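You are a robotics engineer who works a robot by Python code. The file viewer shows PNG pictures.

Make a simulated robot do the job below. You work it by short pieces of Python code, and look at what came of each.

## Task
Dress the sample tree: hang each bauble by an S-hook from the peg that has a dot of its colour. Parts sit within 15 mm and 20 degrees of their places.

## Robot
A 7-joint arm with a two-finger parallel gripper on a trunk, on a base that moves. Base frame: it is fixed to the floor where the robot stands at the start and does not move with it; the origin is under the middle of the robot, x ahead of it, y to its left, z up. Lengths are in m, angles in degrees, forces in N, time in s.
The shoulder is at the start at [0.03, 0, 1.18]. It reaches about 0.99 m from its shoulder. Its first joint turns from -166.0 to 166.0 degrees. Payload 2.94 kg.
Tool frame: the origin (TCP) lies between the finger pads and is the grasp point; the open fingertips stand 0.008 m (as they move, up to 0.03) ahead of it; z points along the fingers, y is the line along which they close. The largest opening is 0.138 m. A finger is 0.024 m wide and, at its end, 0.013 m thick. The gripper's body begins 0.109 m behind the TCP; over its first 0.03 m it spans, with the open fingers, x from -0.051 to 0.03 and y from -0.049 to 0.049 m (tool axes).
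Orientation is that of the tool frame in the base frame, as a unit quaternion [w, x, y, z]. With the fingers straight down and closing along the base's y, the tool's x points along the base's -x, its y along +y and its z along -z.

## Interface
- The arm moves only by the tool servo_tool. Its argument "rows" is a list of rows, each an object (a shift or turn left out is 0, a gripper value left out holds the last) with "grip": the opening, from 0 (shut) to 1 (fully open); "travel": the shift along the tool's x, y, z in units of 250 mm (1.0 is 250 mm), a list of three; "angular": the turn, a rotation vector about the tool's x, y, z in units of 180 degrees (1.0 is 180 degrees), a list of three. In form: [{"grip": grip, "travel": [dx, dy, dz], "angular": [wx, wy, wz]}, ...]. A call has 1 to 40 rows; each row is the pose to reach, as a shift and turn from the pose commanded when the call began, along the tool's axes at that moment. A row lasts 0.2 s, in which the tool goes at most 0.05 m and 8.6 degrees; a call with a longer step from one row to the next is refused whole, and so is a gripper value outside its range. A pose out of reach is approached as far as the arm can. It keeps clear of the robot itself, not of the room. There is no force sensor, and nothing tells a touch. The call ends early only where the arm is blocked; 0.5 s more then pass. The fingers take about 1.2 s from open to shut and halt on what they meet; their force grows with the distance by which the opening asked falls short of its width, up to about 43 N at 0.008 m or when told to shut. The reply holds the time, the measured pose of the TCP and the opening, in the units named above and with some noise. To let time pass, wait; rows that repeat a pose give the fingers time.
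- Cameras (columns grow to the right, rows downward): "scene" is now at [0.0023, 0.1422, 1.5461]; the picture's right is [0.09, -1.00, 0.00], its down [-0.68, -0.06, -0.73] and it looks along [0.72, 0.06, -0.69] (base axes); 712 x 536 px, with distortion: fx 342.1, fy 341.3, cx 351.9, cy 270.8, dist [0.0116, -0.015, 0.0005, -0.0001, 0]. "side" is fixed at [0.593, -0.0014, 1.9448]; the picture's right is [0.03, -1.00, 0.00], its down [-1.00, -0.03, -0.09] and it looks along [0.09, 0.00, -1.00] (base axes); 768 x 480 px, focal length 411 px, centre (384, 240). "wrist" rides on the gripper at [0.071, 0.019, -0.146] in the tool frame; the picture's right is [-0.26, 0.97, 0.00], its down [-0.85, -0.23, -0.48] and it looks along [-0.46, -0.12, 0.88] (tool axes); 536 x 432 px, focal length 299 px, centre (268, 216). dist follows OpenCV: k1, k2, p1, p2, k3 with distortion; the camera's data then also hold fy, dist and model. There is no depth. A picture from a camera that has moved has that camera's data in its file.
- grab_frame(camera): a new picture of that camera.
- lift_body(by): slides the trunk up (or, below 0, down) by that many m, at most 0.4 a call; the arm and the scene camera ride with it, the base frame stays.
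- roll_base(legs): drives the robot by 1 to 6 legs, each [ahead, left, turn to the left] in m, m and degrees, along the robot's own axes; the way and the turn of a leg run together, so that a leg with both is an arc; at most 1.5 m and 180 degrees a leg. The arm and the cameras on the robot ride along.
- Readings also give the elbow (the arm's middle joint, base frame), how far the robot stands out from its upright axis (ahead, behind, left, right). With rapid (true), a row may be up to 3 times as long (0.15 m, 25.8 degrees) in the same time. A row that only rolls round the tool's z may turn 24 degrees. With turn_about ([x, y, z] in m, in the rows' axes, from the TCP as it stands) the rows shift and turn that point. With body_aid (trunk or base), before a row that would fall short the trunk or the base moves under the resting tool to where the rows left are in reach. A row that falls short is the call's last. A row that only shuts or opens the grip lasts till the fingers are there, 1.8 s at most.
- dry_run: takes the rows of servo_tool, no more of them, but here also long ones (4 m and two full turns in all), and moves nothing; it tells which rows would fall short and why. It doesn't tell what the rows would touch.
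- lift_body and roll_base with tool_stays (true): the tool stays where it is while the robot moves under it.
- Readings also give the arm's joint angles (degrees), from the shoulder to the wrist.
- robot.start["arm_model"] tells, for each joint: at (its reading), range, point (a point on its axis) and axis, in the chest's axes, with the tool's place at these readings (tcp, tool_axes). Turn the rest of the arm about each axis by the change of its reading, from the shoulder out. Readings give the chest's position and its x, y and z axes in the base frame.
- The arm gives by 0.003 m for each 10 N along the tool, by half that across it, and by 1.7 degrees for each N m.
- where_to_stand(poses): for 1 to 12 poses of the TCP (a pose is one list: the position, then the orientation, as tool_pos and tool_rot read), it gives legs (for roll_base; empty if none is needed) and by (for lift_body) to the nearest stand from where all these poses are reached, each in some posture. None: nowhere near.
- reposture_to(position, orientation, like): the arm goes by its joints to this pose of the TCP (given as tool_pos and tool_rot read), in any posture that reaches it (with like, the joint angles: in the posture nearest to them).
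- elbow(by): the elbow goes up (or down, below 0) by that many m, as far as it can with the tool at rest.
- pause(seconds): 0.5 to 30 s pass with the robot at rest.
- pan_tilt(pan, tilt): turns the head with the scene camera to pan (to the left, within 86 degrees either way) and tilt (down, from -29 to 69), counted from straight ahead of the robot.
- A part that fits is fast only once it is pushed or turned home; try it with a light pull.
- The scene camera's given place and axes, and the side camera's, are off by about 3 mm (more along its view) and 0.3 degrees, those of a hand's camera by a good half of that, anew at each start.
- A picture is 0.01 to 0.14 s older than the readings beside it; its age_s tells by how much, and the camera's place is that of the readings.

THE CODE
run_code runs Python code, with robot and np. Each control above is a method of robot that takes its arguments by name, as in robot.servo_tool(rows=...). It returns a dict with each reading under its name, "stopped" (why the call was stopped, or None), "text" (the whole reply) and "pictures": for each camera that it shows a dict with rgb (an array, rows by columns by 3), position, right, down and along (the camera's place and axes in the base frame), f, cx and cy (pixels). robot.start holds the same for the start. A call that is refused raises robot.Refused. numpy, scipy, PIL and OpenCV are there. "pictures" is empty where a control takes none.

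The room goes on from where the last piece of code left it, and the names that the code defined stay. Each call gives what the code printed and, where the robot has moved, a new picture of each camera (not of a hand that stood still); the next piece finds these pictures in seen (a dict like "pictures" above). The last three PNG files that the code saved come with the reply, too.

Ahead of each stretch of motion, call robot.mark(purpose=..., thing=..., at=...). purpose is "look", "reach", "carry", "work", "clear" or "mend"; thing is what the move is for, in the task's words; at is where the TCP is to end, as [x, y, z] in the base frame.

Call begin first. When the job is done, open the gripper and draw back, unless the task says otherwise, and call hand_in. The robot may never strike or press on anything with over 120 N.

Request:
begin()

```text
The code runs in /workdir/runs/start0.
time: 0.0
tool_pos: [0.3625, -0.2362, 1.2263]
tool_rot: [0.001, 0.0, 1.0, 0.0]
width: 0.138
joint angles: [35.0, 3.8, -0.4, 98.1, 0.0, 78.1, -35.4]
elbow: [0.0784, -0.0327, 1.5389]
trunk travel left (down, up): [-0.4, 0.054]
robot x, y, heading: [0.0046, 0.0009, -0.1]
stands out: [0.413, 0.283, 0.283, 0.329]
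chest position: [0.0007, -0.0007, 1.1797]
chest axes: [[1.0, 0.0, 0.0], [0.0, 1.0, 0.0], [0.0, 0.0, 1.0]]
head pan, tilt: [5.0, 43.4]
at 0 s; pictures: scene, wrist, side
```

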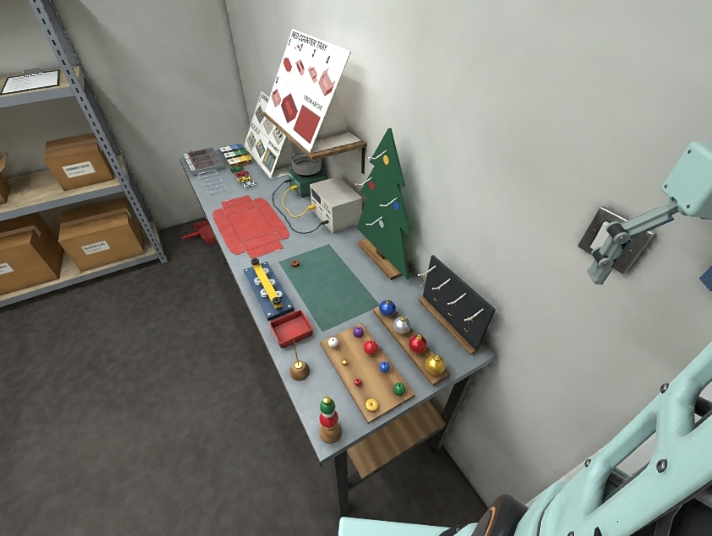

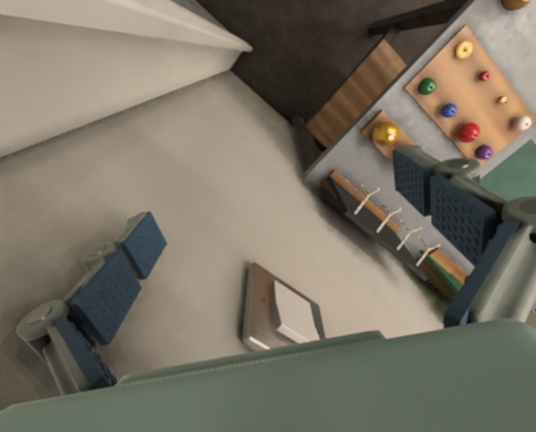

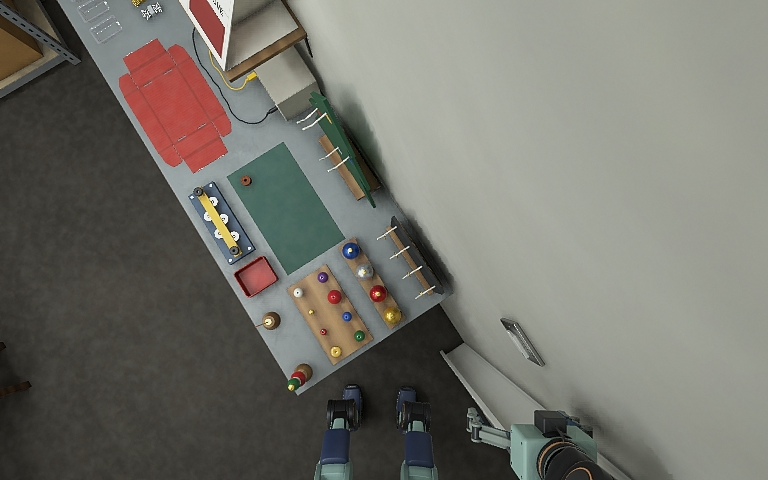

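```python
from PIL import Image
import cv2, json
s=robot.start
for k,v in s.items():
    if k not in('pictures',): print(k, v)
for k,p in s['pictures'].items():
    print(k,{a:b for a,b in p.items() if a!='rgb'})
def crop(p,box,sc,name):
    im=Image.fromarray(p['rgb'] if isinstance(p,dict) else p).crop(box)
    im=im.resize((int(im.width*sc),int(im.height*sc)),Image.BICUBIC); im.save(name)
P=s['pictures']
crop(P['scene'],(330,110,520,400),4,'a.png')
crop(P['side'],(280,70,480,350),4,'b.png')
crop(P['wrist'],(300,100,500,300),4,'c.png')
```

```text
stopped None
text time: 0.0
tool_pos: [0.3625, -0.2362, 1.2263]
tool_rot: [0.001, 0.0, 1.0, 0.0]
width: 0.138
joint angles: [35.0, 3.8, -0.4, 98.1, 0.0, 78.1, -35.4]
elbow: [0.0784, -0.0327, 1.5389]
trunk travel left (down, up): [-0.4, 0.054]
robot x, y, heading: [0.0046, 0.0009, -0.1]
stands out: [0.413, 0.283, 0.283, 0.329]
chest position: [0.0007, -0.0007, 1.1797]
chest axes: [[1.0, 0.0, 0.0], [0.0, 1.0, 0.0], [0.0, 0.0, 1.0]]
head pan, tilt: [5.0, 43.4]
time 0.0
tool_pos [0.3625, -0.2362, 1.2263]
tool_rot [0.001, 0.0, 1.0, 0.0]
width 0.138
joint angles [35.0, 3.8, -0.4, 98.1, 0.0, 78.1, -35.4]
elbow [0.0784, -0.0327, 1.5389]
trunk travel left (down, up) [-0.4, 0.054]
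robot x, y, heading [0.0046, 0.0009, -0.1]
stands out [0.413, 0.283, 0.283, 0.329]
chest position [0.0007, -0.0007, 1.1797]
chest axes [[1.0, 0.0, 0.0], [0.0, 1.0, 0.0], [0.0, 0.0, 1.0]]
head pan, tilt [5.0, 43.4]
arm_model {'at': [35.0, 3.79, -0.39, 98.12, 0.04, 78.09, -35.4], 'range': [[-164.0, 164.0], [-84.0, 118.0], [-147.0, 147.0], [2.0, 147.0], [-164.0, 164.0], [-115.0, 115.0], [-172.0, 172.0]], 'point': [[0.03, 0.0, -0.14], [0.03, 0.0, 0.0], [0.0359, -0.0041, 0.1078], [0.0773, -0.0334, 0.3569], [0.1724, -0.101, 0.3673], [0.3623, -0.2359, 0.3182], [0.3623, -0.2359, 0.2482]], 'axis': [[0.0, 0.0, -1.0], [0.5736, 0.8192, 0.0], [0.0542, -0.0379, 0.9978], [0.5792, 0.8152, -0.0005], [0.7976, -0.5668, -0.2064], [0.5793, 0.8151, 0.0002], [0.0, 0.0002, -1.0]], 'slides': [False, False, False, False, False, False, False], 'tcp': [0.3623, -0.2358, 0.0462], 'tool_axes': [[-1.0, 0.0001, 0.0], [0.0001, 1.0, 0.0002], [0.0, 0.0002, -1.0]]}
scene {'position': array([0.0023, 0.1422, 1.5461]), 'right': array([ 0.0864, -0.9963,  0.    ]), 'down': array([-0.6846, -0.0594, -0.7265]), 'along': array([ 0.7238,  0.0627, -0.6872]), 'f': 342.1, 'cx': 351.9, 'cy': 270.8, 'fy': 341.3, 'dist': array([ 0.0116, -0.015 ,  0.0005, -0.0001,  0.    ]), 'model': 'radial', 'age_s': 0.122}
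wrist {'position': array([ 0.2916, -0.2184,  1.3722]), 'right': array([ 2.612e-01,  9.653e-01, -4.000e-04]), 'down': array([ 0.8488, -0.2296,  0.4762]), 'along': array([ 0.4595, -0.1248, -0.8794]), 'f': 299.4, 'cx': 268.0, 'cy': 216.0, 'age_s': 0.106}
side {'position': array([ 5.9300e-01, -1.4000e-03,  1.9448e+00]), 'right': array([ 0.031 , -0.9995,  0.    ]), 'down': array([-0.9956, -0.0308, -0.0881]), 'along': array([ 0.0881,  0.0027, -0.9961]), 'f': 410.6, 'cx': 384.0, 'cy': 240.0, 'age_s': 0.105}
at 0 s; pictures: a.png, b.png, c.png
```

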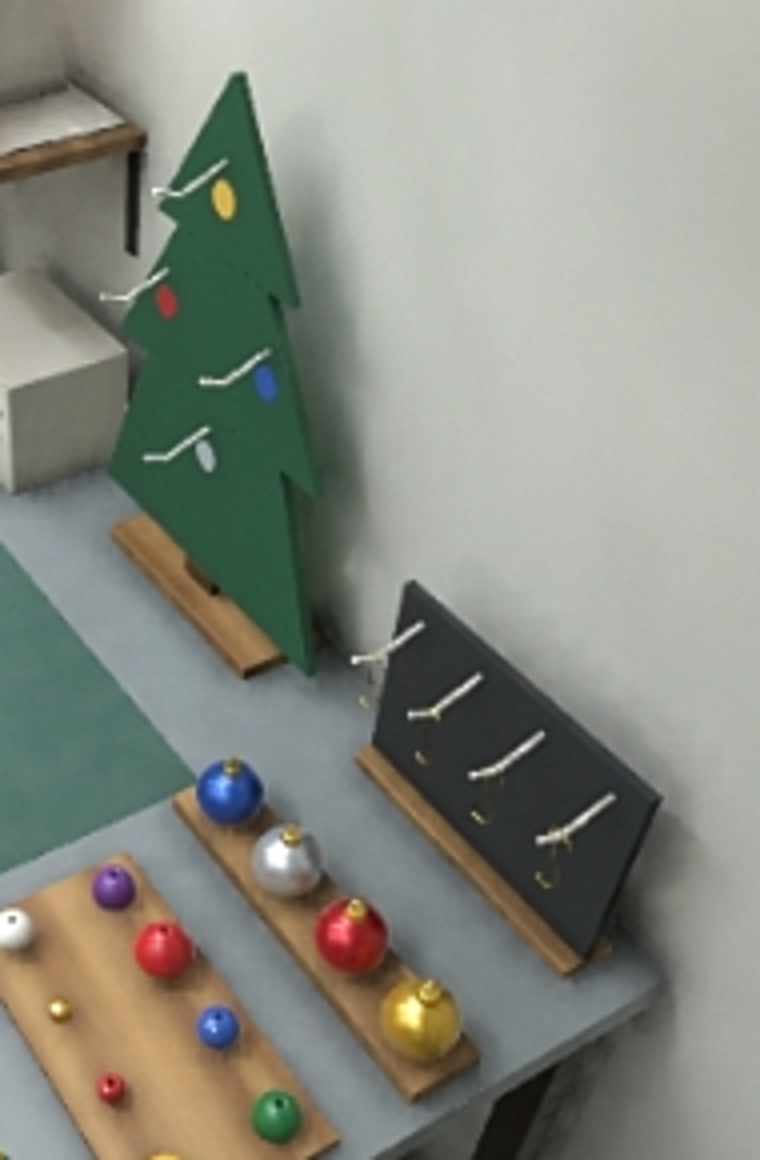

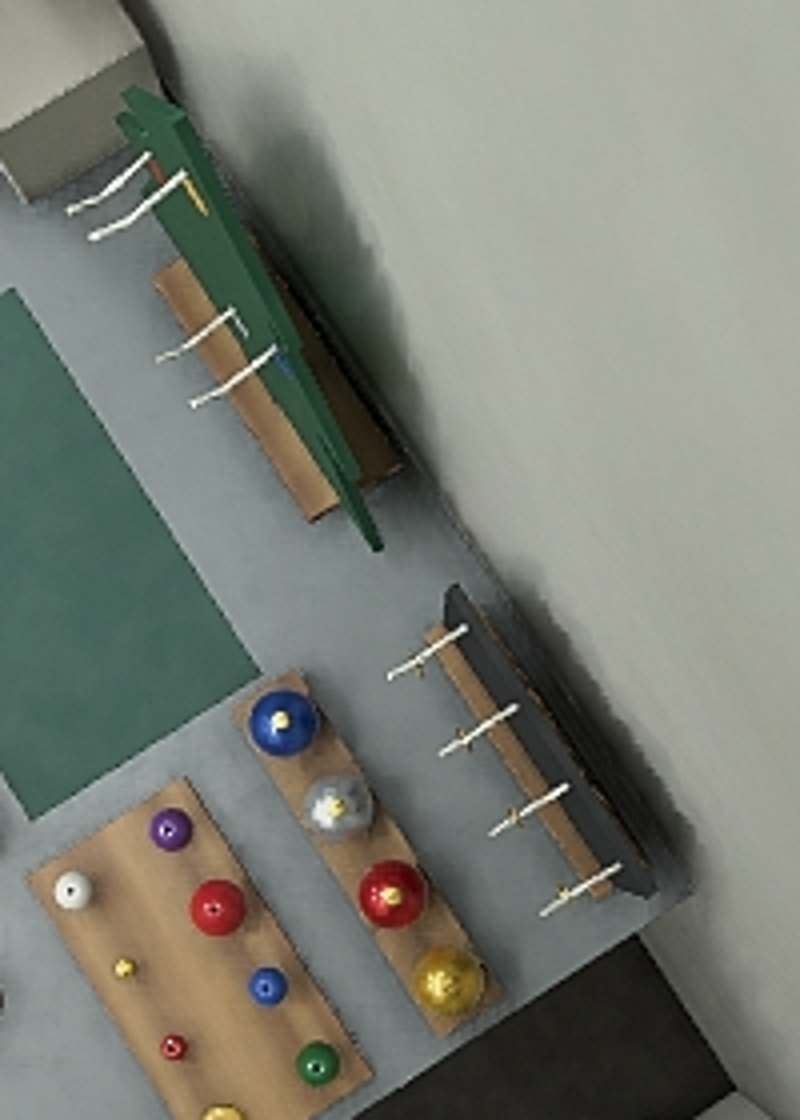

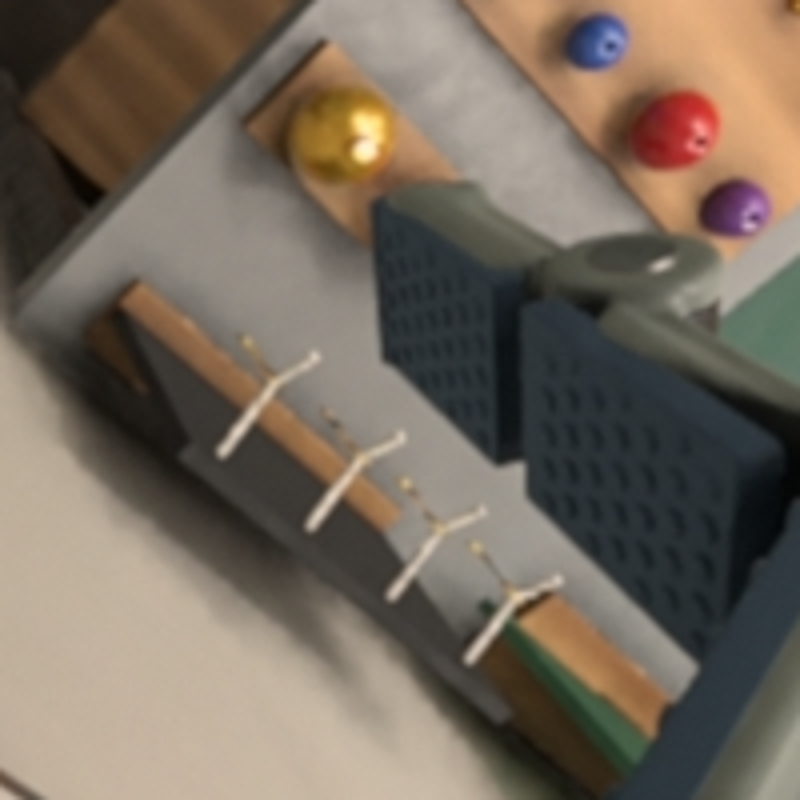

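```python
from scipy.spatial.transform import Rotation as Rot
from scipy.optimize import least_squares
np.set_printoptions(precision=4,suppress=True,linewidth=160)
def ray(p,u,v):
    if 'dist' in p and p.get('dist') is not None:
        K=np.array([[p['f'],0,p['cx']],[0,p.get('fy',p['f']),p['cy']],[0,0,1]])
        x,y=cv2.undistortPoints(np.array([[[u,v]]],float),K,np.array(p['dist'],float))[0,0]
    else:
        x=(u-p['cx'])/p['f'];y=(v-p['cy'])/p['f']
    d=x*np.array(p['right'])+y*np.array(p['down'])+np.array(p['along'])
    return np.array(p['position'],float),d/np.linalg.norm(d)
def proj(p,X):
    X=np.atleast_2d(X)-np.array(p['position'])
    c=np.stack([X@np.array(p['right']),X@np.array(p['down']),X@np.array(p['along'])],1)
    x=c[:,0]/c[:,2];y=c[:,1]/c[:,2]
    if 'dist' in p and p.get('dist') is not None:
        k1,k2,p1,p2,k3=p['dist'];r2=x*x+y*y;f=1+k1*r2+k2*r2*r2+k3*r2**3
        x,y=x*f+2*p1*x*y+p2*(r2+2*x*x),y*f+p1*(r2+2*y*y)+2*p2*x*y
    o=np.stack([p['f']*x+p['cx'],p.get('fy',p['f'])*y+p['cy']],1)
    return o[0] if len(o)==1 else o
def tri(obs):
    A=np.zeros((3,3));b=np.zeros(3);rs=[]
    for p,u,v in obs:
        o,d=ray(p,u,v);M=np.eye(3)-np.outer(d,d);A+=M;b+=M@o;rs.append((o,M))
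    X=np.linalg.solve(A,b)
    return X,[round(float(np.linalg.norm(M@(X-o))),4) for o,M in rs]
def onz(p,u,v,z):
    o,d=ray(p,u,v);return o+d*(z-o[2])/d[2]
S0,T0,W0=P['scene'],P['side'],P['wrist']
def sc(u,v):return (S0,330+u/4-.5,110+v/4-.5)
def sd(u,v):return (T0,280+u/4-.5,70+v/4-.5)
def wr(u,v):return (W0,300+u/4-.5,100+v/4-.5)
pts={'blue':[sc(229,791),sd(284,722)],'silver':[sc(287,861),sd(338,808)],'red':[sc(351,936),sd(392,894)],'gold':[sc(421,1019),sd(449,982),wr(343,135)],
'tab_corner':[sc(662,982),sd(693,890),wr(14,320)],
'r1base':[sc(422,625),sd(466,628),wr(470,660)],'r1tip':[sc(354,660),sd(390,677),wr(558,580)],
'r2base':[sc(480,677),sd(516,708),wr(392,597)],'r2tip':[sc(410,715),sd(441,753),wr(483,511)],
'r3base':[sc(542,735),sd(567,787),wr(311,527)],'r3tip':[sc(472,776),sd(491,833),wr(402,436)],
'r4base':[sc(613,797),sd(620,867),wr(222,454)],'r4tip':[sc(539,841),sd(542,913),wr(315,356)],
'ybase':[sc(226,161),sd(185,174)],'ytip':[sc(155,192),sd(91,237)],
'rbase':[sc(167,271),sd(149,156)],'rtip':[sc(102,297),sd(69,211)],
'bbase':[sc(268,352),sd(275,348)],'btip':[sc(202,381),sd(192,405)],
'sbase':[sc(208,429),sd(234,311)],'stip':[sc(146,458),sd(158,359)],
'tab_front':[(S0,320,461),(T0,297,394)]}
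G={}
for k,o in pts.items():
    G[k],e=tri(o);print(k,G[k],e)
```

```text
blue [0.6648 0.0966 0.7778] [0.0003, 0.0003]
silver [0.6049 0.0556 0.7768] [0.0001, 0.0001]
red [0.5455 0.0149 0.7774] [0.0006, 0.0006]
gold [ 0.4863 -0.0281  0.7735] [0.0022, 0.0019, 0.0027]
tab_corner [ 0.555  -0.2047  0.7342] [0.0027, 0.0016, 0.0028]
r1base [ 0.7218 -0.0288  0.899 ] [0.0019, 0.0009, 0.0019]
r1tip [0.6904 0.0183 0.8909] [0.0024, 0.002, 0.0029]
r2base [ 0.672  -0.0629  0.9001] [0.002, 0.0019, 0.0027]
r2tip [ 0.6421 -0.0158  0.8899] [0.0022, 0.0015, 0.0024]
r3base [ 0.6227 -0.0965  0.8994] [0.002, 0.0018, 0.0025]
r3tip [ 0.5919 -0.0499  0.8898] [0.0018, 0.002, 0.0025]
r4base [ 0.5732 -0.1314  0.9003] [0.0017, 0.002, 0.0026]
r4tip [ 0.5422 -0.084   0.8901] [0.002, 0.0023, 0.0029]
ybase [0.9174 0.1269 1.1426] [0.0008, 0.0008]
ytip [0.8867 0.1742 1.1329] [0.0002, 0.0002]
rbase [0.9735 0.1658 1.0286] [0.0004, 0.0004]
rtip [0.9425 0.213  1.0209] [0.0012, 0.0012]
bbase [0.8629 0.0889 1.0277] [0.0003, 0.0003]
btip [0.8296 0.1351 1.0223] [0.0002, 0.0002]
sbase [0.9172 0.1264 0.9226] [0.0004, 0.0004]
stip [0.887  0.1744 0.9131] [0.0002, 0.0002]
tab_front [0.2508 0.2345 0.7389] [0.0018, 0.0018]
at 0 s; pictures: none, as the robot has not moved
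```

```python
def grab(cam,n=4):
    ps=[robot.grab_frame(camera=cam)['pictures'][cam] for i in range(n)]
    p=dict(ps[-1]); p['rgb']=np.mean([q['rgb'].astype(float) for q in ps],0).round().astype(np.uint8)
    for k in('position','right','down','along'): p[k]=np.mean([q[k] for q in ps],0)
    return p
S0a=grab('scene',6);T0a=grab('side',6);W0a=grab('wrist',4)
crop(S0a,(370,260,490,385),8,'a.png')
crop(T0a,(335,215,445,330),8,'b.png')
crop(W0a,(340,110,460,280),6,'c.png')
r=robot.grab_frame(camera='side');print({k:v for k,v in r.items() if k!='pictures'})
```

```text
{'stopped': None, 'text': 'taken', 'taken': ''}
at 0 s; pictures: a.png, b.png, c.png
```

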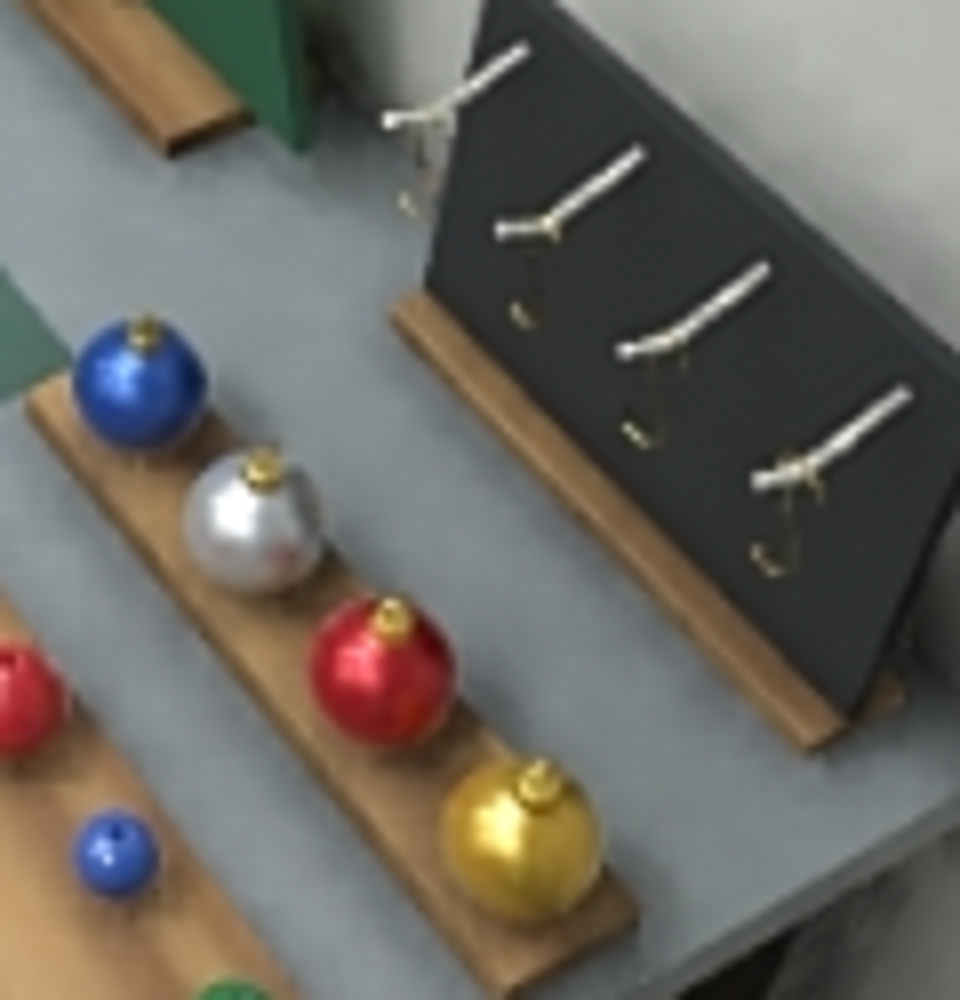

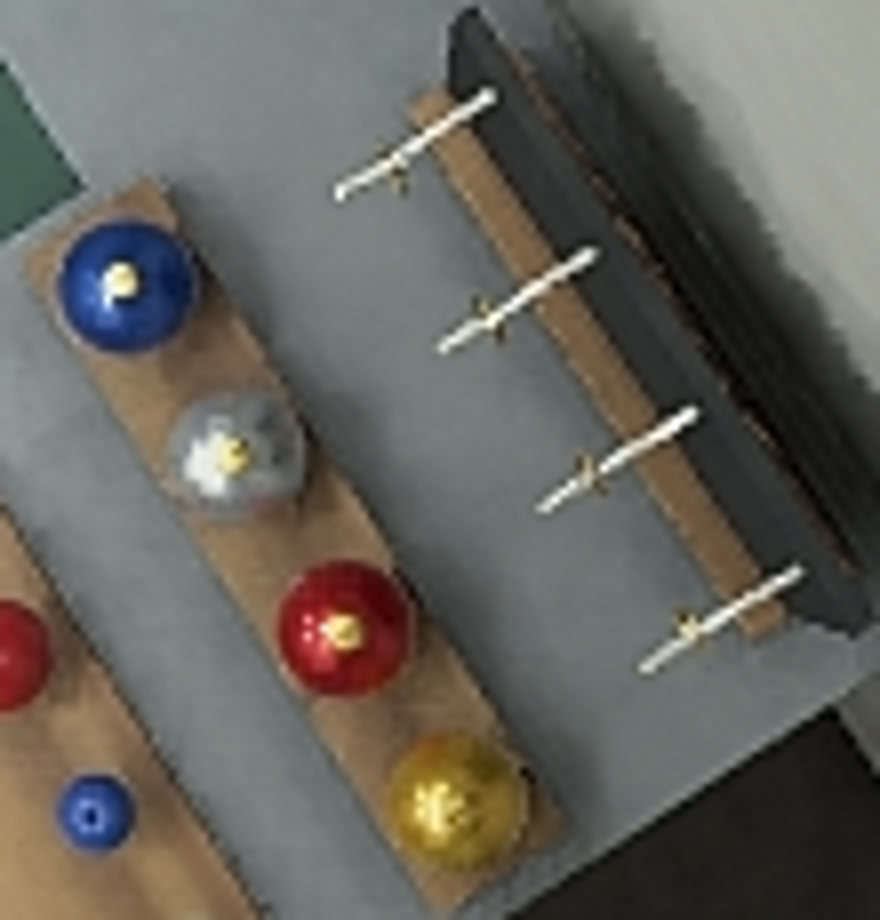

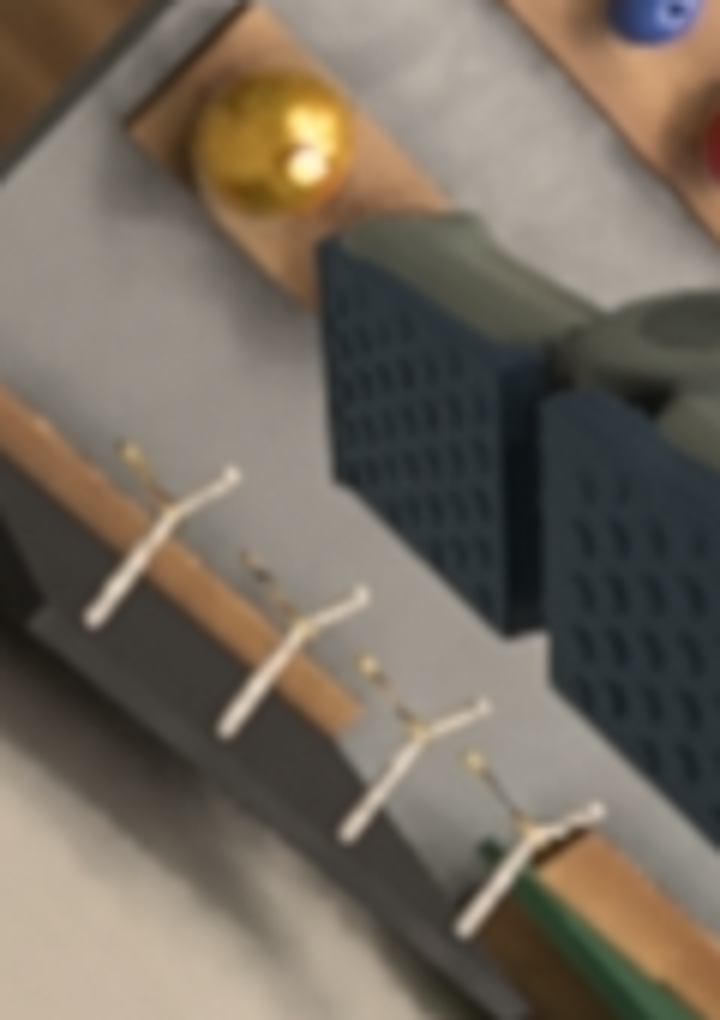

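```python
psi=np.radians(-55.3)
A=np.array([np.cos(psi),np.sin(psi),0]);L=np.array([-np.sin(psi),np.cos(psi),0]);Z=np.array([0,0,1.])
TB=np.stack([A,L,Z],1)   # table->base
def t2b(p): return np.asarray(p,float)@TB.T
def b2t(p): return np.asarray(p,float)@TB
for k in G: print(k,b2t(G[k]))
def Rtool(pitch,yaw=0,roll=0):
    # table frame; tool z ahead pitched down, tool x (camera) underneath, y to the left; roll about the table's ahead axis
    th=np.radians(pitch)
    z=np.array([np.cos(th),0,-np.sin(th)]);y=np.array([0,1.,0]);x=np.cross(y,z)
    R=np.stack([x,y,z],1)
    return TB@Rot.from_euler('z',yaw,degrees=True).as_matrix()@Rot.from_euler('x',roll,degrees=True).as_matrix()@R
def quat(R):
    q=Rot.from_matrix(R).as_quat();return [float(q[3]),float(q[0]),float(q[1]),float(q[2])]
def q2R(q): return Rot.from_quat([q[1],q[2],q[3],q[0]]).as_matrix()
poses=[list(map(float,t2b(p)))+quat(Rtool(30)) for p in [(0.38,0.40,0.89),(0.38,0.58,0.89),(0.28,0.38,0.85),(0.28,0.6,0.85),(0.36,0.826,0.92),(0.36,0.826,1.16),(0.36,0.89,1.04)]]
print(robot.where_to_stand(poses=poses))
crop(T0a,(200,330,640,480),2.5,'a.png')
```

```text
blue [0.299  0.6015 0.7778]
silver [0.2986 0.529  0.7768]
red [0.2983 0.4569 0.7774]
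gold [0.3    0.3838 0.7735]
tab_corner [0.4842 0.3397 0.7342]
r1base [0.4346 0.577  0.899 ]
r1tip [0.378  0.578  0.8909]
r2base [0.4343 0.5166 0.9001]
r2tip [0.3785 0.519  0.8899]
r3base [0.4338 0.457  0.8994]
r3tip [0.378  0.4582 0.8898]
r4base [0.4343 0.3964 0.9003]
r4tip [0.3777 0.3979 0.8901]
ybase [0.4179 0.8265 1.1426]
ytip [0.3616 0.8282 1.1329]
rbase [0.4178 0.8948 1.0286]
rtip [0.3614 0.8961 1.0209]
bbase [0.4182 0.76   1.0277]
btip [0.3612 0.759  1.0223]
sbase [0.4182 0.826  0.9226]
stip [0.3616 0.8286 0.9131]
tab_front [-0.05    0.3397  0.7389]
{'stopped': None, 'text': 'legs: [[0.225, 0.525, 0.0]]\nby: -0.1', 'legs': [[0.225, 0.525, 0.0]], 'by': -0.1, 'pictures': {}}
at 0 s; pictures: scene, wrist, side, a.png
```

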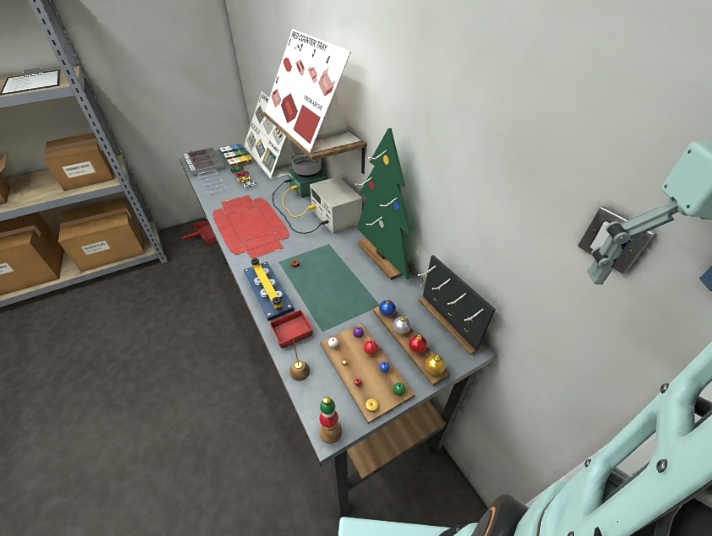

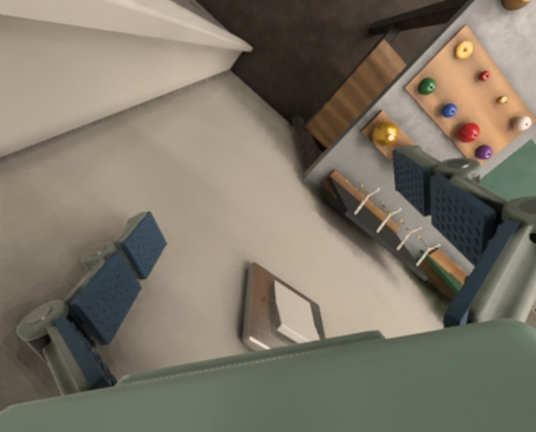

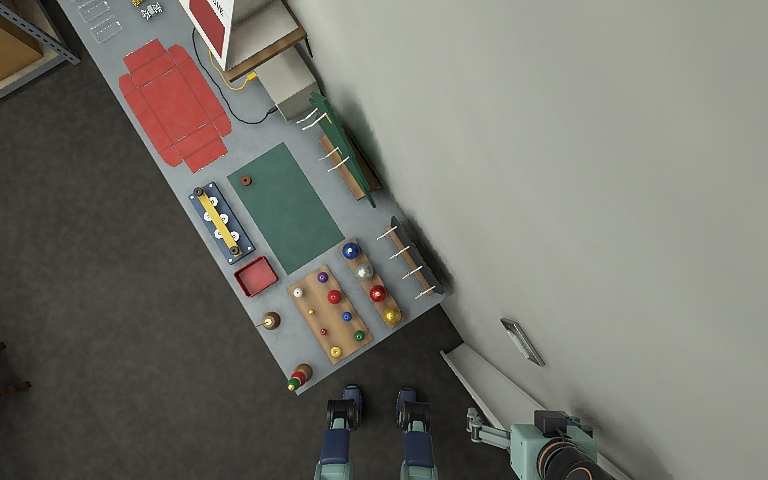

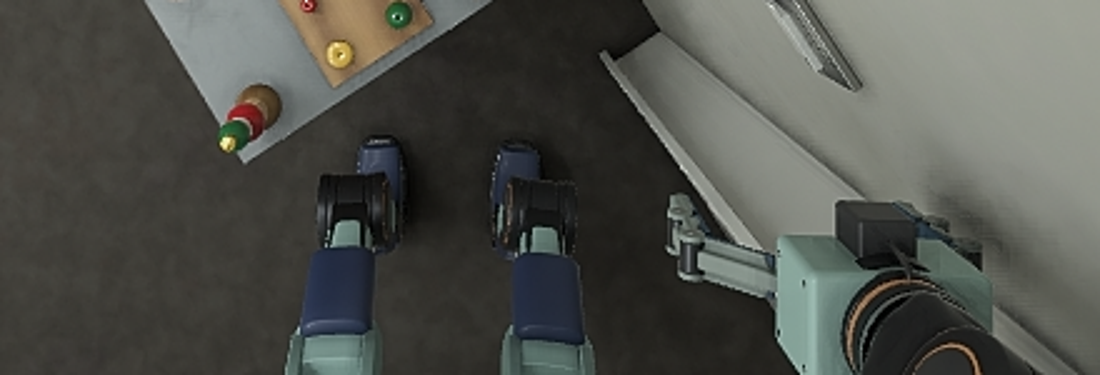

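```python
robot.mark(purpose="reach",thing="S-hook on the rack (drive to the table's front)",at=[float(v) for v in t2b((-0.04,0.385,1.226))])
r=robot.roll_base(legs=[[-0.305,0.305,-55.2],[-0.005,0.495,0]])
print(r['text'])
print(b2t([r['robot x, y, heading'][0],r['robot x, y, heading'][1],0]))
```

```text
time: 4.5
tool_pos: [0.2975, -0.237, 1.2257]
tool_rot: [-0.001, 0.06, 0.998, -0.001]
width: 0.138
joint angles: [34.9, 3.8, -0.3, 98.1, -0.1, 78.1, -35.2]
elbow: [0.0346, -0.0024, 1.5374]
trunk travel left (down, up): [-0.4, 0.054]
robot x, y, heading: [-0.0342, 0.0376, -6.7]
stands out: [0.414, 0.283, 0.283, 0.328]
chest position: [-0.0353, 0.0403, 1.1803]
chest axes: [[0.993, -0.1184, -0.0001], [0.1184, 0.993, -0.0001], [0.0001, 0.0001, 1.0]]
head pan, tilt: [5.0, 43.4]
stopped in leg 1: the robot was blocked (the scanner: something stands in an arm's way); the commanded pose is now the measured one
[-0.0504 -0.0067  0.    ]
at 4 s; pictures: scene, wrist, side
```

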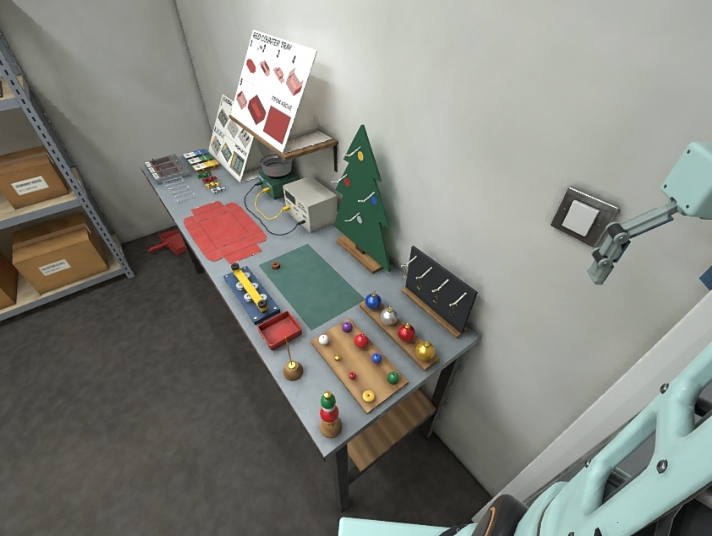

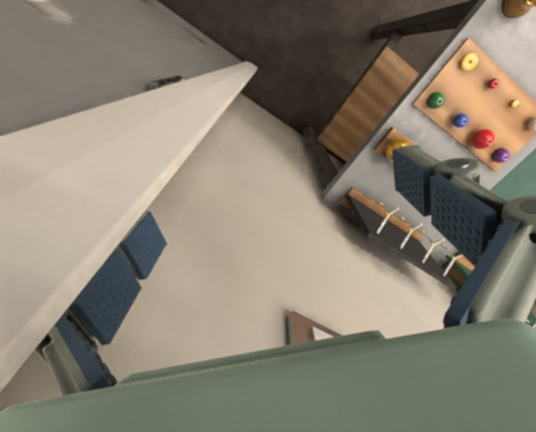

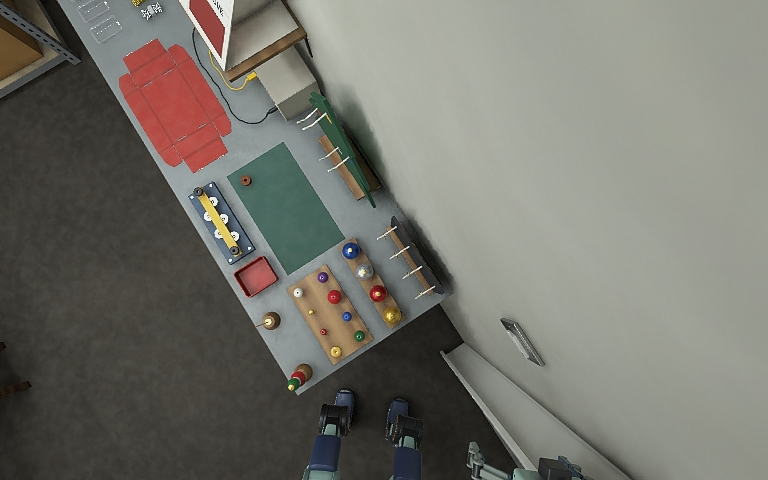

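```python
S1,T1,W1=seen['scene'],seen['side'],seen['wrist']
X,e=tri([(T1,441,352),(W1,257,66),(W0,252,49)]);print('frame foot',b2t(X),e)
print(b2t(onz(T1,441,352,0)),b2t(onz(T1,464,343,0)),b2t(onz(T1,446,351,0)))
print('tcp',b2t(r['tool_pos']),'wristcam',b2t(W1['position']))
R=q2R(r['tool_rot'])
for s_ in(-1,1): print(b2t(np.array(r['tool_pos'])+R@np.array([0,s_*0.1,-0.03])))
# vertical edges in the wrist picture -> horizontal bearing
for W,uv in((W1,[(0,395),(150,213),(0,265),(0,135)]),(W0,[(0,157),(130,0),(170,0),(190,0)])):
    for u,v in uv:
        o,d=ray(W,u,v);print(b2t(o)[:2],b2t(d)[:2]/np.linalg.norm(d[:2]))
crop(T1,(400,300,700,480),3,'a.png')
```

```text
frame foot [0.3692 0.0524 0.0093] [0.0018, 0.0064, 0.0056]
[0.3707 0.0491 0.    ] [0.4832 0.0252 0.    ] [0.3927 0.0403 0.    ]
tcp [0.3642 0.1097 1.2257] wristcam [0.3037 0.0669 1.3721]
[0.439  0.0434 1.2559]
[0.2894 0.1761 1.2555]
[0.3037 0.0669] [ 0.989  -0.1477]
[0.3037 0.0669] [ 0.9926 -0.1215]
[0.3037 0.0669] [ 0.9269 -0.3754]
[0.3037 0.0669] [ 0.7444 -0.6678]
[0.3456 0.1154] [ 0.8558 -0.5174]
[0.3456 0.1154] [ 0.3622 -0.9321]
[0.3456 0.1154] [ 0.2486 -0.9686]
[0.3456 0.1154] [ 0.1553 -0.9879]
at 4 s; pictures: a.png
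```

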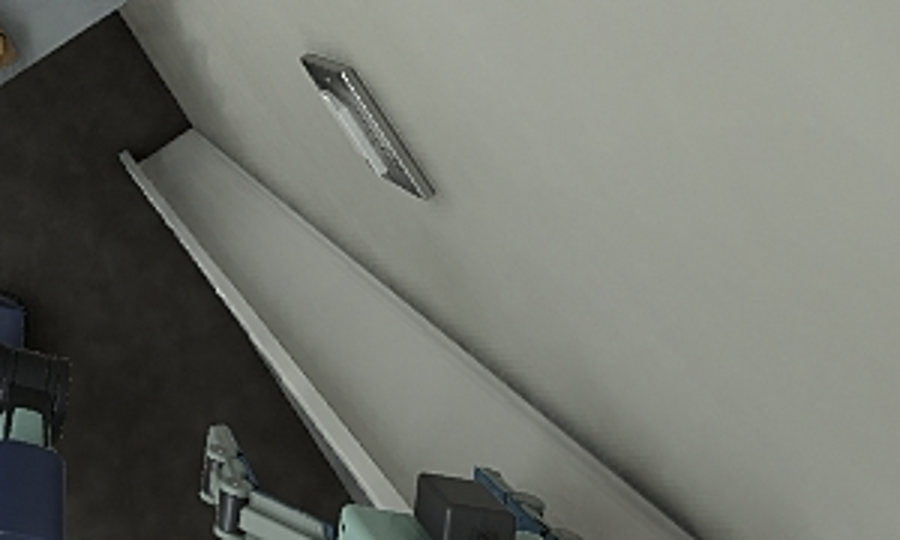

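```python
from scipy.interpolate import PchipInterpolator
from scipy.spatial.transform import Slerp
class St: pass
st=St()
def sync(r):
    st.p=np.array(r['tool_pos'],float);st.R=q2R(r['tool_rot']);st.r=r
sync(r);st.g=1.0
def mkrows(wps):
    # wps: list of (pos in table frame, R in base or None, grip or None, n rows)
    ts=[0];ps=[st.p];Rs=[st.R];gs=[st.g]
    for p,R,g,n in wps:
        ts.append(ts[-1]+n);ps.append(ps[-1] if p is None else t2b(p));Rs.append(Rs[-1] if R is None else R);gs.append(gs[-1] if g is None else g)
    pt=b2t(np.array(ps))
    f=PchipInterpolator(ts,pt) if len(ts)>2 else (lambda t:pt[0]+(pt[1]-pt[0])*t/ts[1])
    sl=Slerp(ts,Rot.from_matrix(Rs));rows=[]
    for t in range(1,ts[-1]+1):
        p=t2b(f(t));R=sl(t).as_matrix()
        rows.append({'grip':float(np.interp(t,ts,gs)),'travel':[float(v) for v in st.R.T@(p-st.p)/0.25],'angular':[float(v) for v in Rot.from_matrix(st.R.T@R).as_rotvec()/np.pi]})
    return rows,ps[-1],Rs[-1],gs[-1]
def go(wps,purpose=None,thing=None,**kw):
    rows,p,R,g=mkrows(wps)
    if purpose: robot.mark(purpose=purpose,thing=thing,at=[round(float(v),4) for v in p])
    r=robot.servo_tool(rows=rows,**kw)
    st.r=r;st.g=g
    if r['stopped']: print('STOPPED',r['stopped']);sync(r)
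    else: st.p,st.R=p,R
    m=b2t(r['tool_pos']);dR=Rot.from_matrix(TB.T@q2R(r['tool_rot'])@R.T@TB).as_rotvec(degrees=True)
    print('t',r['time'],'tcp',m,'err mm',(m-b2t(p))*1000,'rot err',dR.round(2),'w',r['width'],'q',r['joint angles'])
    return r
def dry(wps):
    print(robot.dry_run(rows=mkrows(wps)[0])['text'])
Rm=Rtool(65,48.6)
wps=[((0.345,0.165,1.226),None,1.0,2),((0.27,0.30,1.20),Rm,0.3,5)]
dry(wps)
r=go(wps,'mend','hand away from the door frame')
```

```text
every row is in reach
t 7.2 tcp [0.2696 0.2992 1.199 ] err mm [-0.3968 -0.7575 -1.    ] rot err [-0.02 -0.   -0.11] w 0.0407 q [-10.5, -12.2, -15.4, 122.6, -1.4, 44.3, -4.6]
at 7 s; pictures: scene, wrist, side
```

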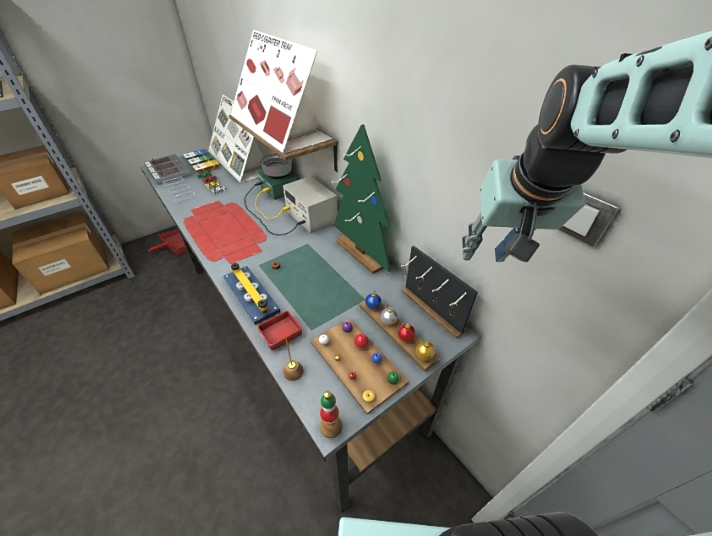

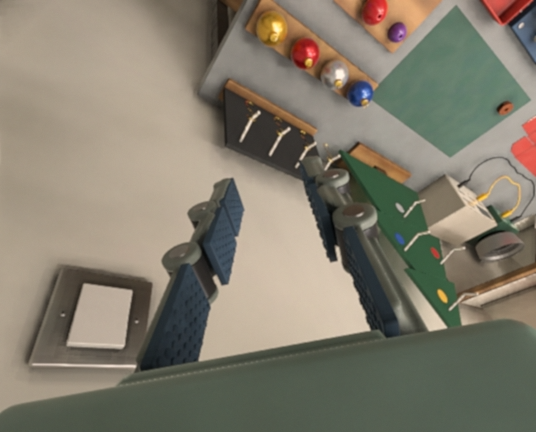

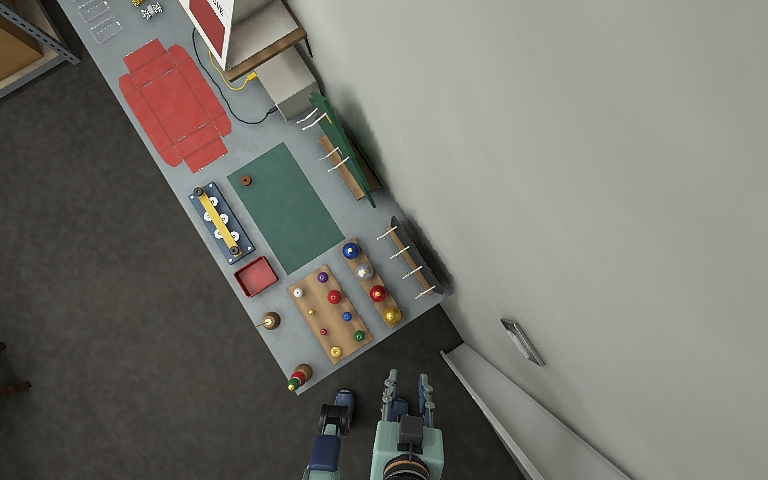

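```python
S2,T2,W2=seen['scene'],seen['side'],seen['wrist']
robot.mark(purpose="reach",thing="S-hook on the rack (drive to the table's front)",at=[float(v) for v in t2b((0.05,0.585,1.2))])
r=robot.roll_base(legs=[[-0.268,0.270,-48.6],[-0.005,0.49,0]])
print(r['text']);sync(r)
print(b2t([r['robot x, y, heading'][0],r['robot x, y, heading'][1],0]),b2t(r['tool_pos']))
```

```text
time: 14.4
tool_pos: [0.4961, 0.2961, 1.1995]
tool_rot: [0.192, 0.45, 0.867, -0.098]
width: 0.0407
joint angles: [-10.5, -12.2, -15.6, 122.5, -1.1, 44.4, -5.0]
elbow: [0.253, 0.6809, 1.5345]
trunk travel left (down, up): [-0.4, 0.054]
robot x, y, heading: [0.2745, 0.6837, -55.1]
stands out: [0.465, 0.283, 0.283, 0.283]
chest position: [0.2749, 0.6824, 1.1797]
chest axes: [[0.5729, -0.8197, 0.0], [0.8197, 0.5729, -0.0001], [0.0001, 0.0001, 1.0]]
head pan, tilt: [5.0, 43.4]
[-0.4058  0.6149  0.    ] [0.039  0.5764 1.1995]
at 14 s; pictures: scene, wrist, side
```

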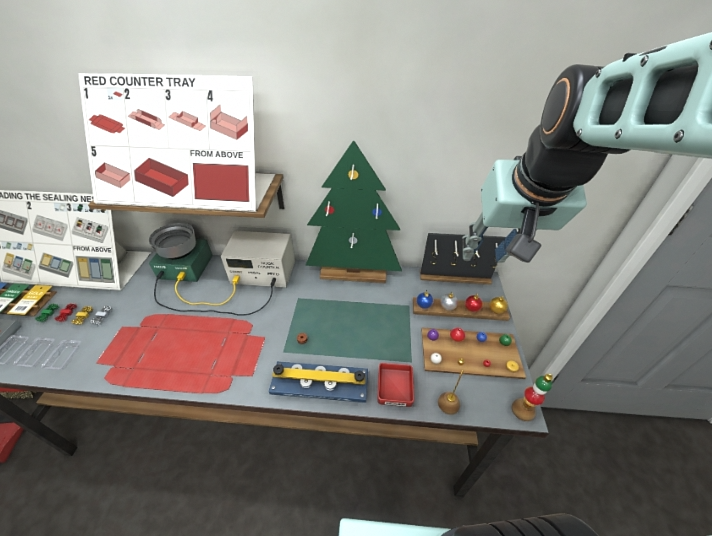

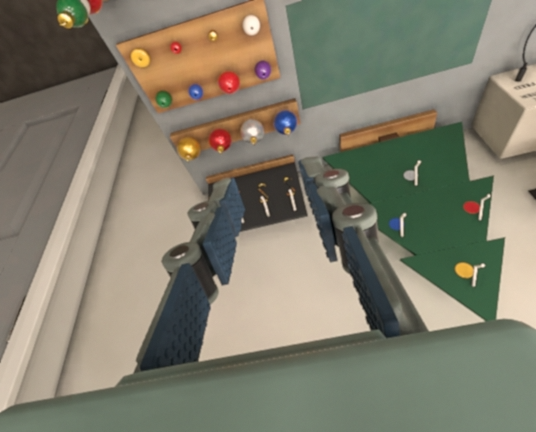

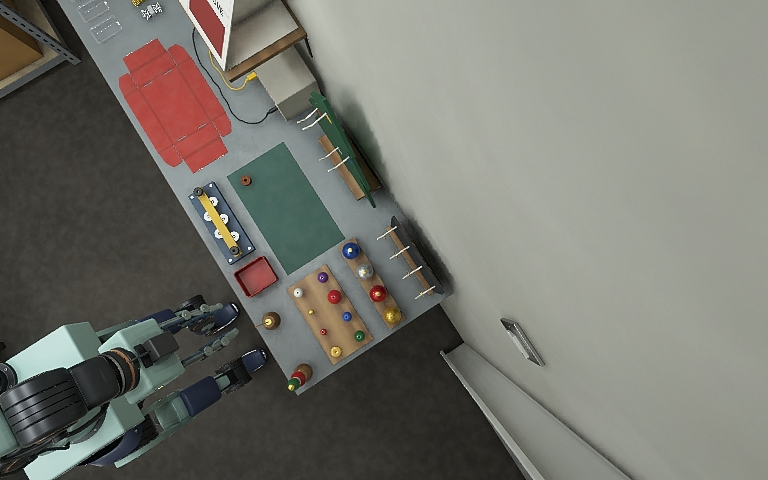

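```python
S3=grab('scene',4);T3=grab('side',4);W3=grab('wrist',4)
crop(S3,(400,220,570,430),5,'a.png')
crop(W3,(160,90,330,240),6,'b.png')
X,e=tri([(S3,462,373),(T3,256,326),(S0,294,342)]);print('needle top',b2t(X),e)
X,e=tri([(S3,550,376),(T3,291,388),(S0,328,398)]);print('stack top',b2t(X),e)
wps=[((0.16,0.535,1.02),Rtool(47),0.28,6),((0.245,0.52,0.905),Rtool(35),0.25,5)]
dry(wps)
```

```text
needle top [-0.002   0.5554  0.8809] [0.0024, 0.0036, 0.0036]
stack top [-0.0015  0.3812  0.9026] [0.0012, 0.0017, 0.0023]
every row is in reach
at 14 s; pictures: scene, wrist, side, a.png, b.png
```

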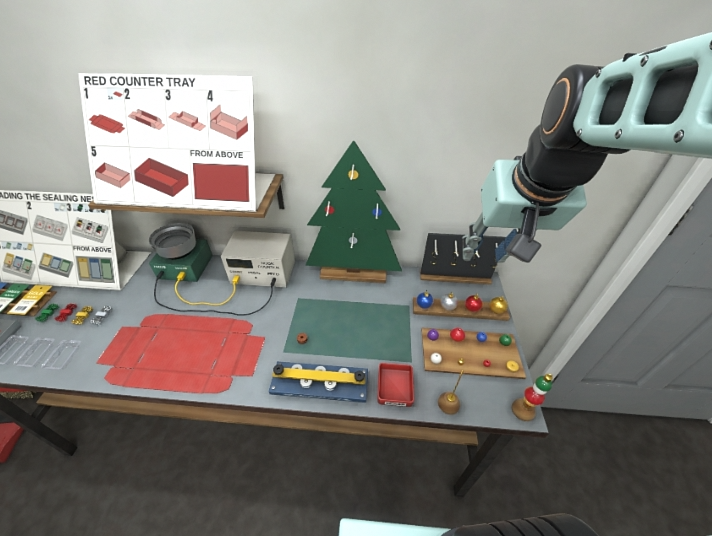

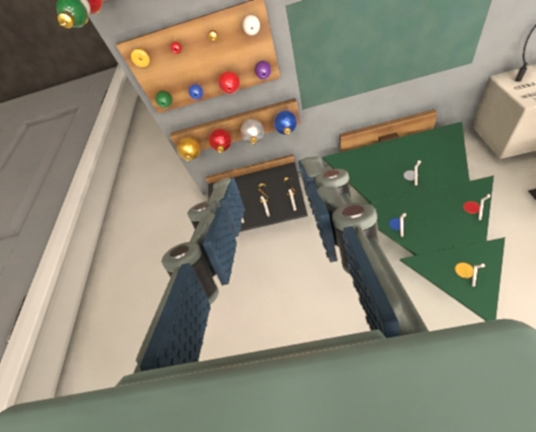

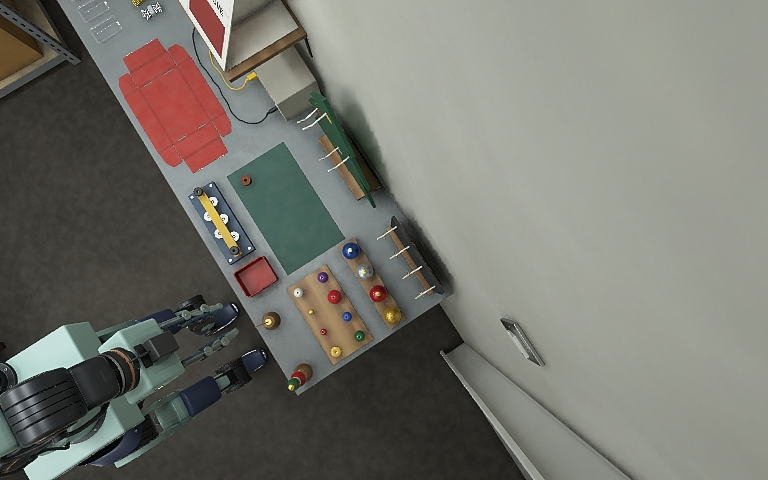

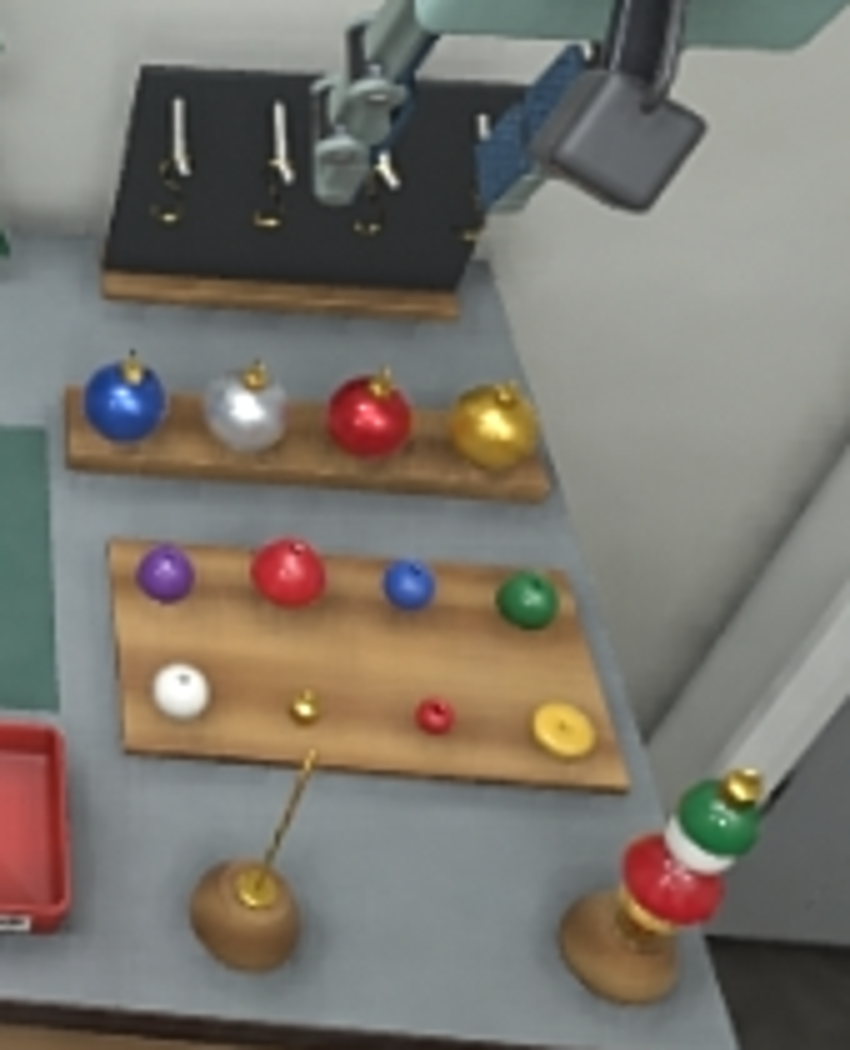

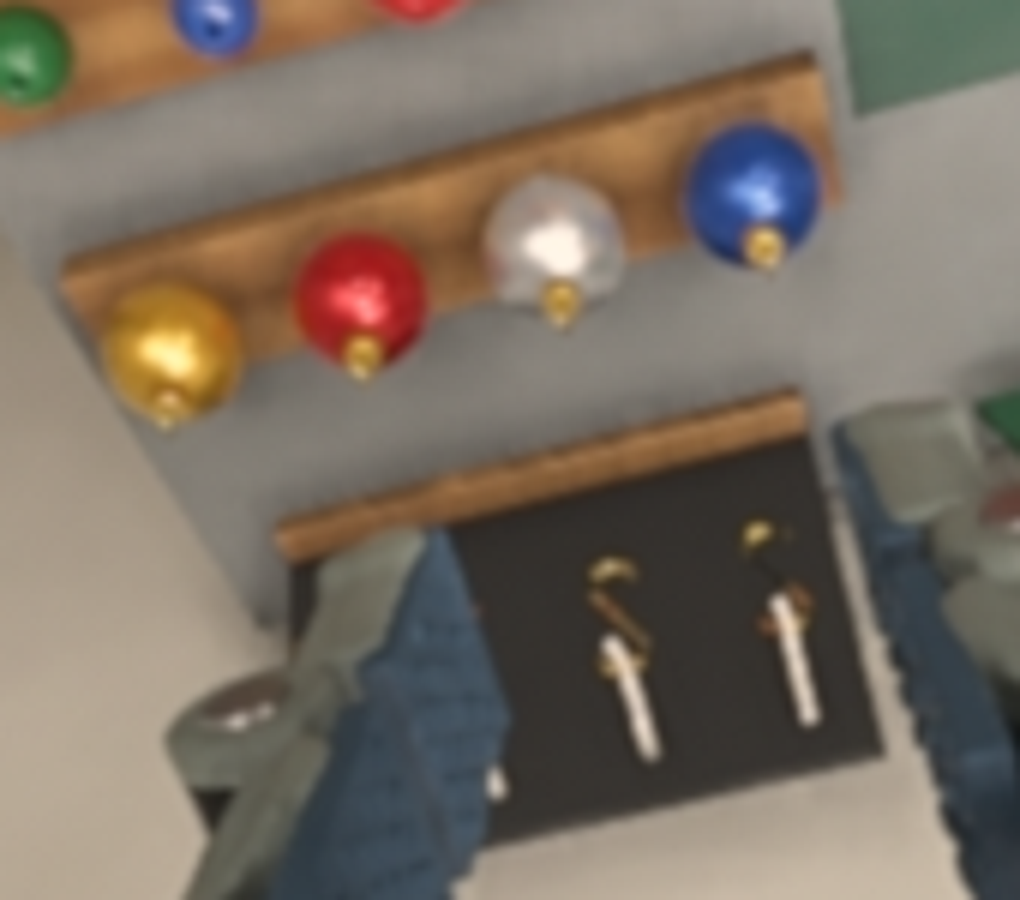

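```python
wps=[((0.16,0.535,1.02),Rtool(47),0.27,6),((0.26,0.519,0.90),Rtool(35),0.22,5)]
r=go(wps,'reach','S-hook for the silver bauble')
W4=grab('wrist',6)
def up(p,name,sc=2,box=None):
    im=Image.fromarray(p['rgb'])
    if box: im=im.crop(box)
    im=im.resize((int(im.width*sc),int(im.height*sc)),Image.BICUBIC).rotate(180);im.save(name)
crop(W4,(60,20,460,300),3,'a.png')
```

```text
t 17.4 tcp [0.2592 0.5178 0.9014] err mm [-0.8012 -1.1547  1.4   ] rot err [-0.13  0.13  0.2 ] w 0.0304 q [-10.5, 54.4, -27.9, 115.0, 155.6, 47.2, -147.8]
at 17 s; pictures: scene, wrist, side, a.png
```

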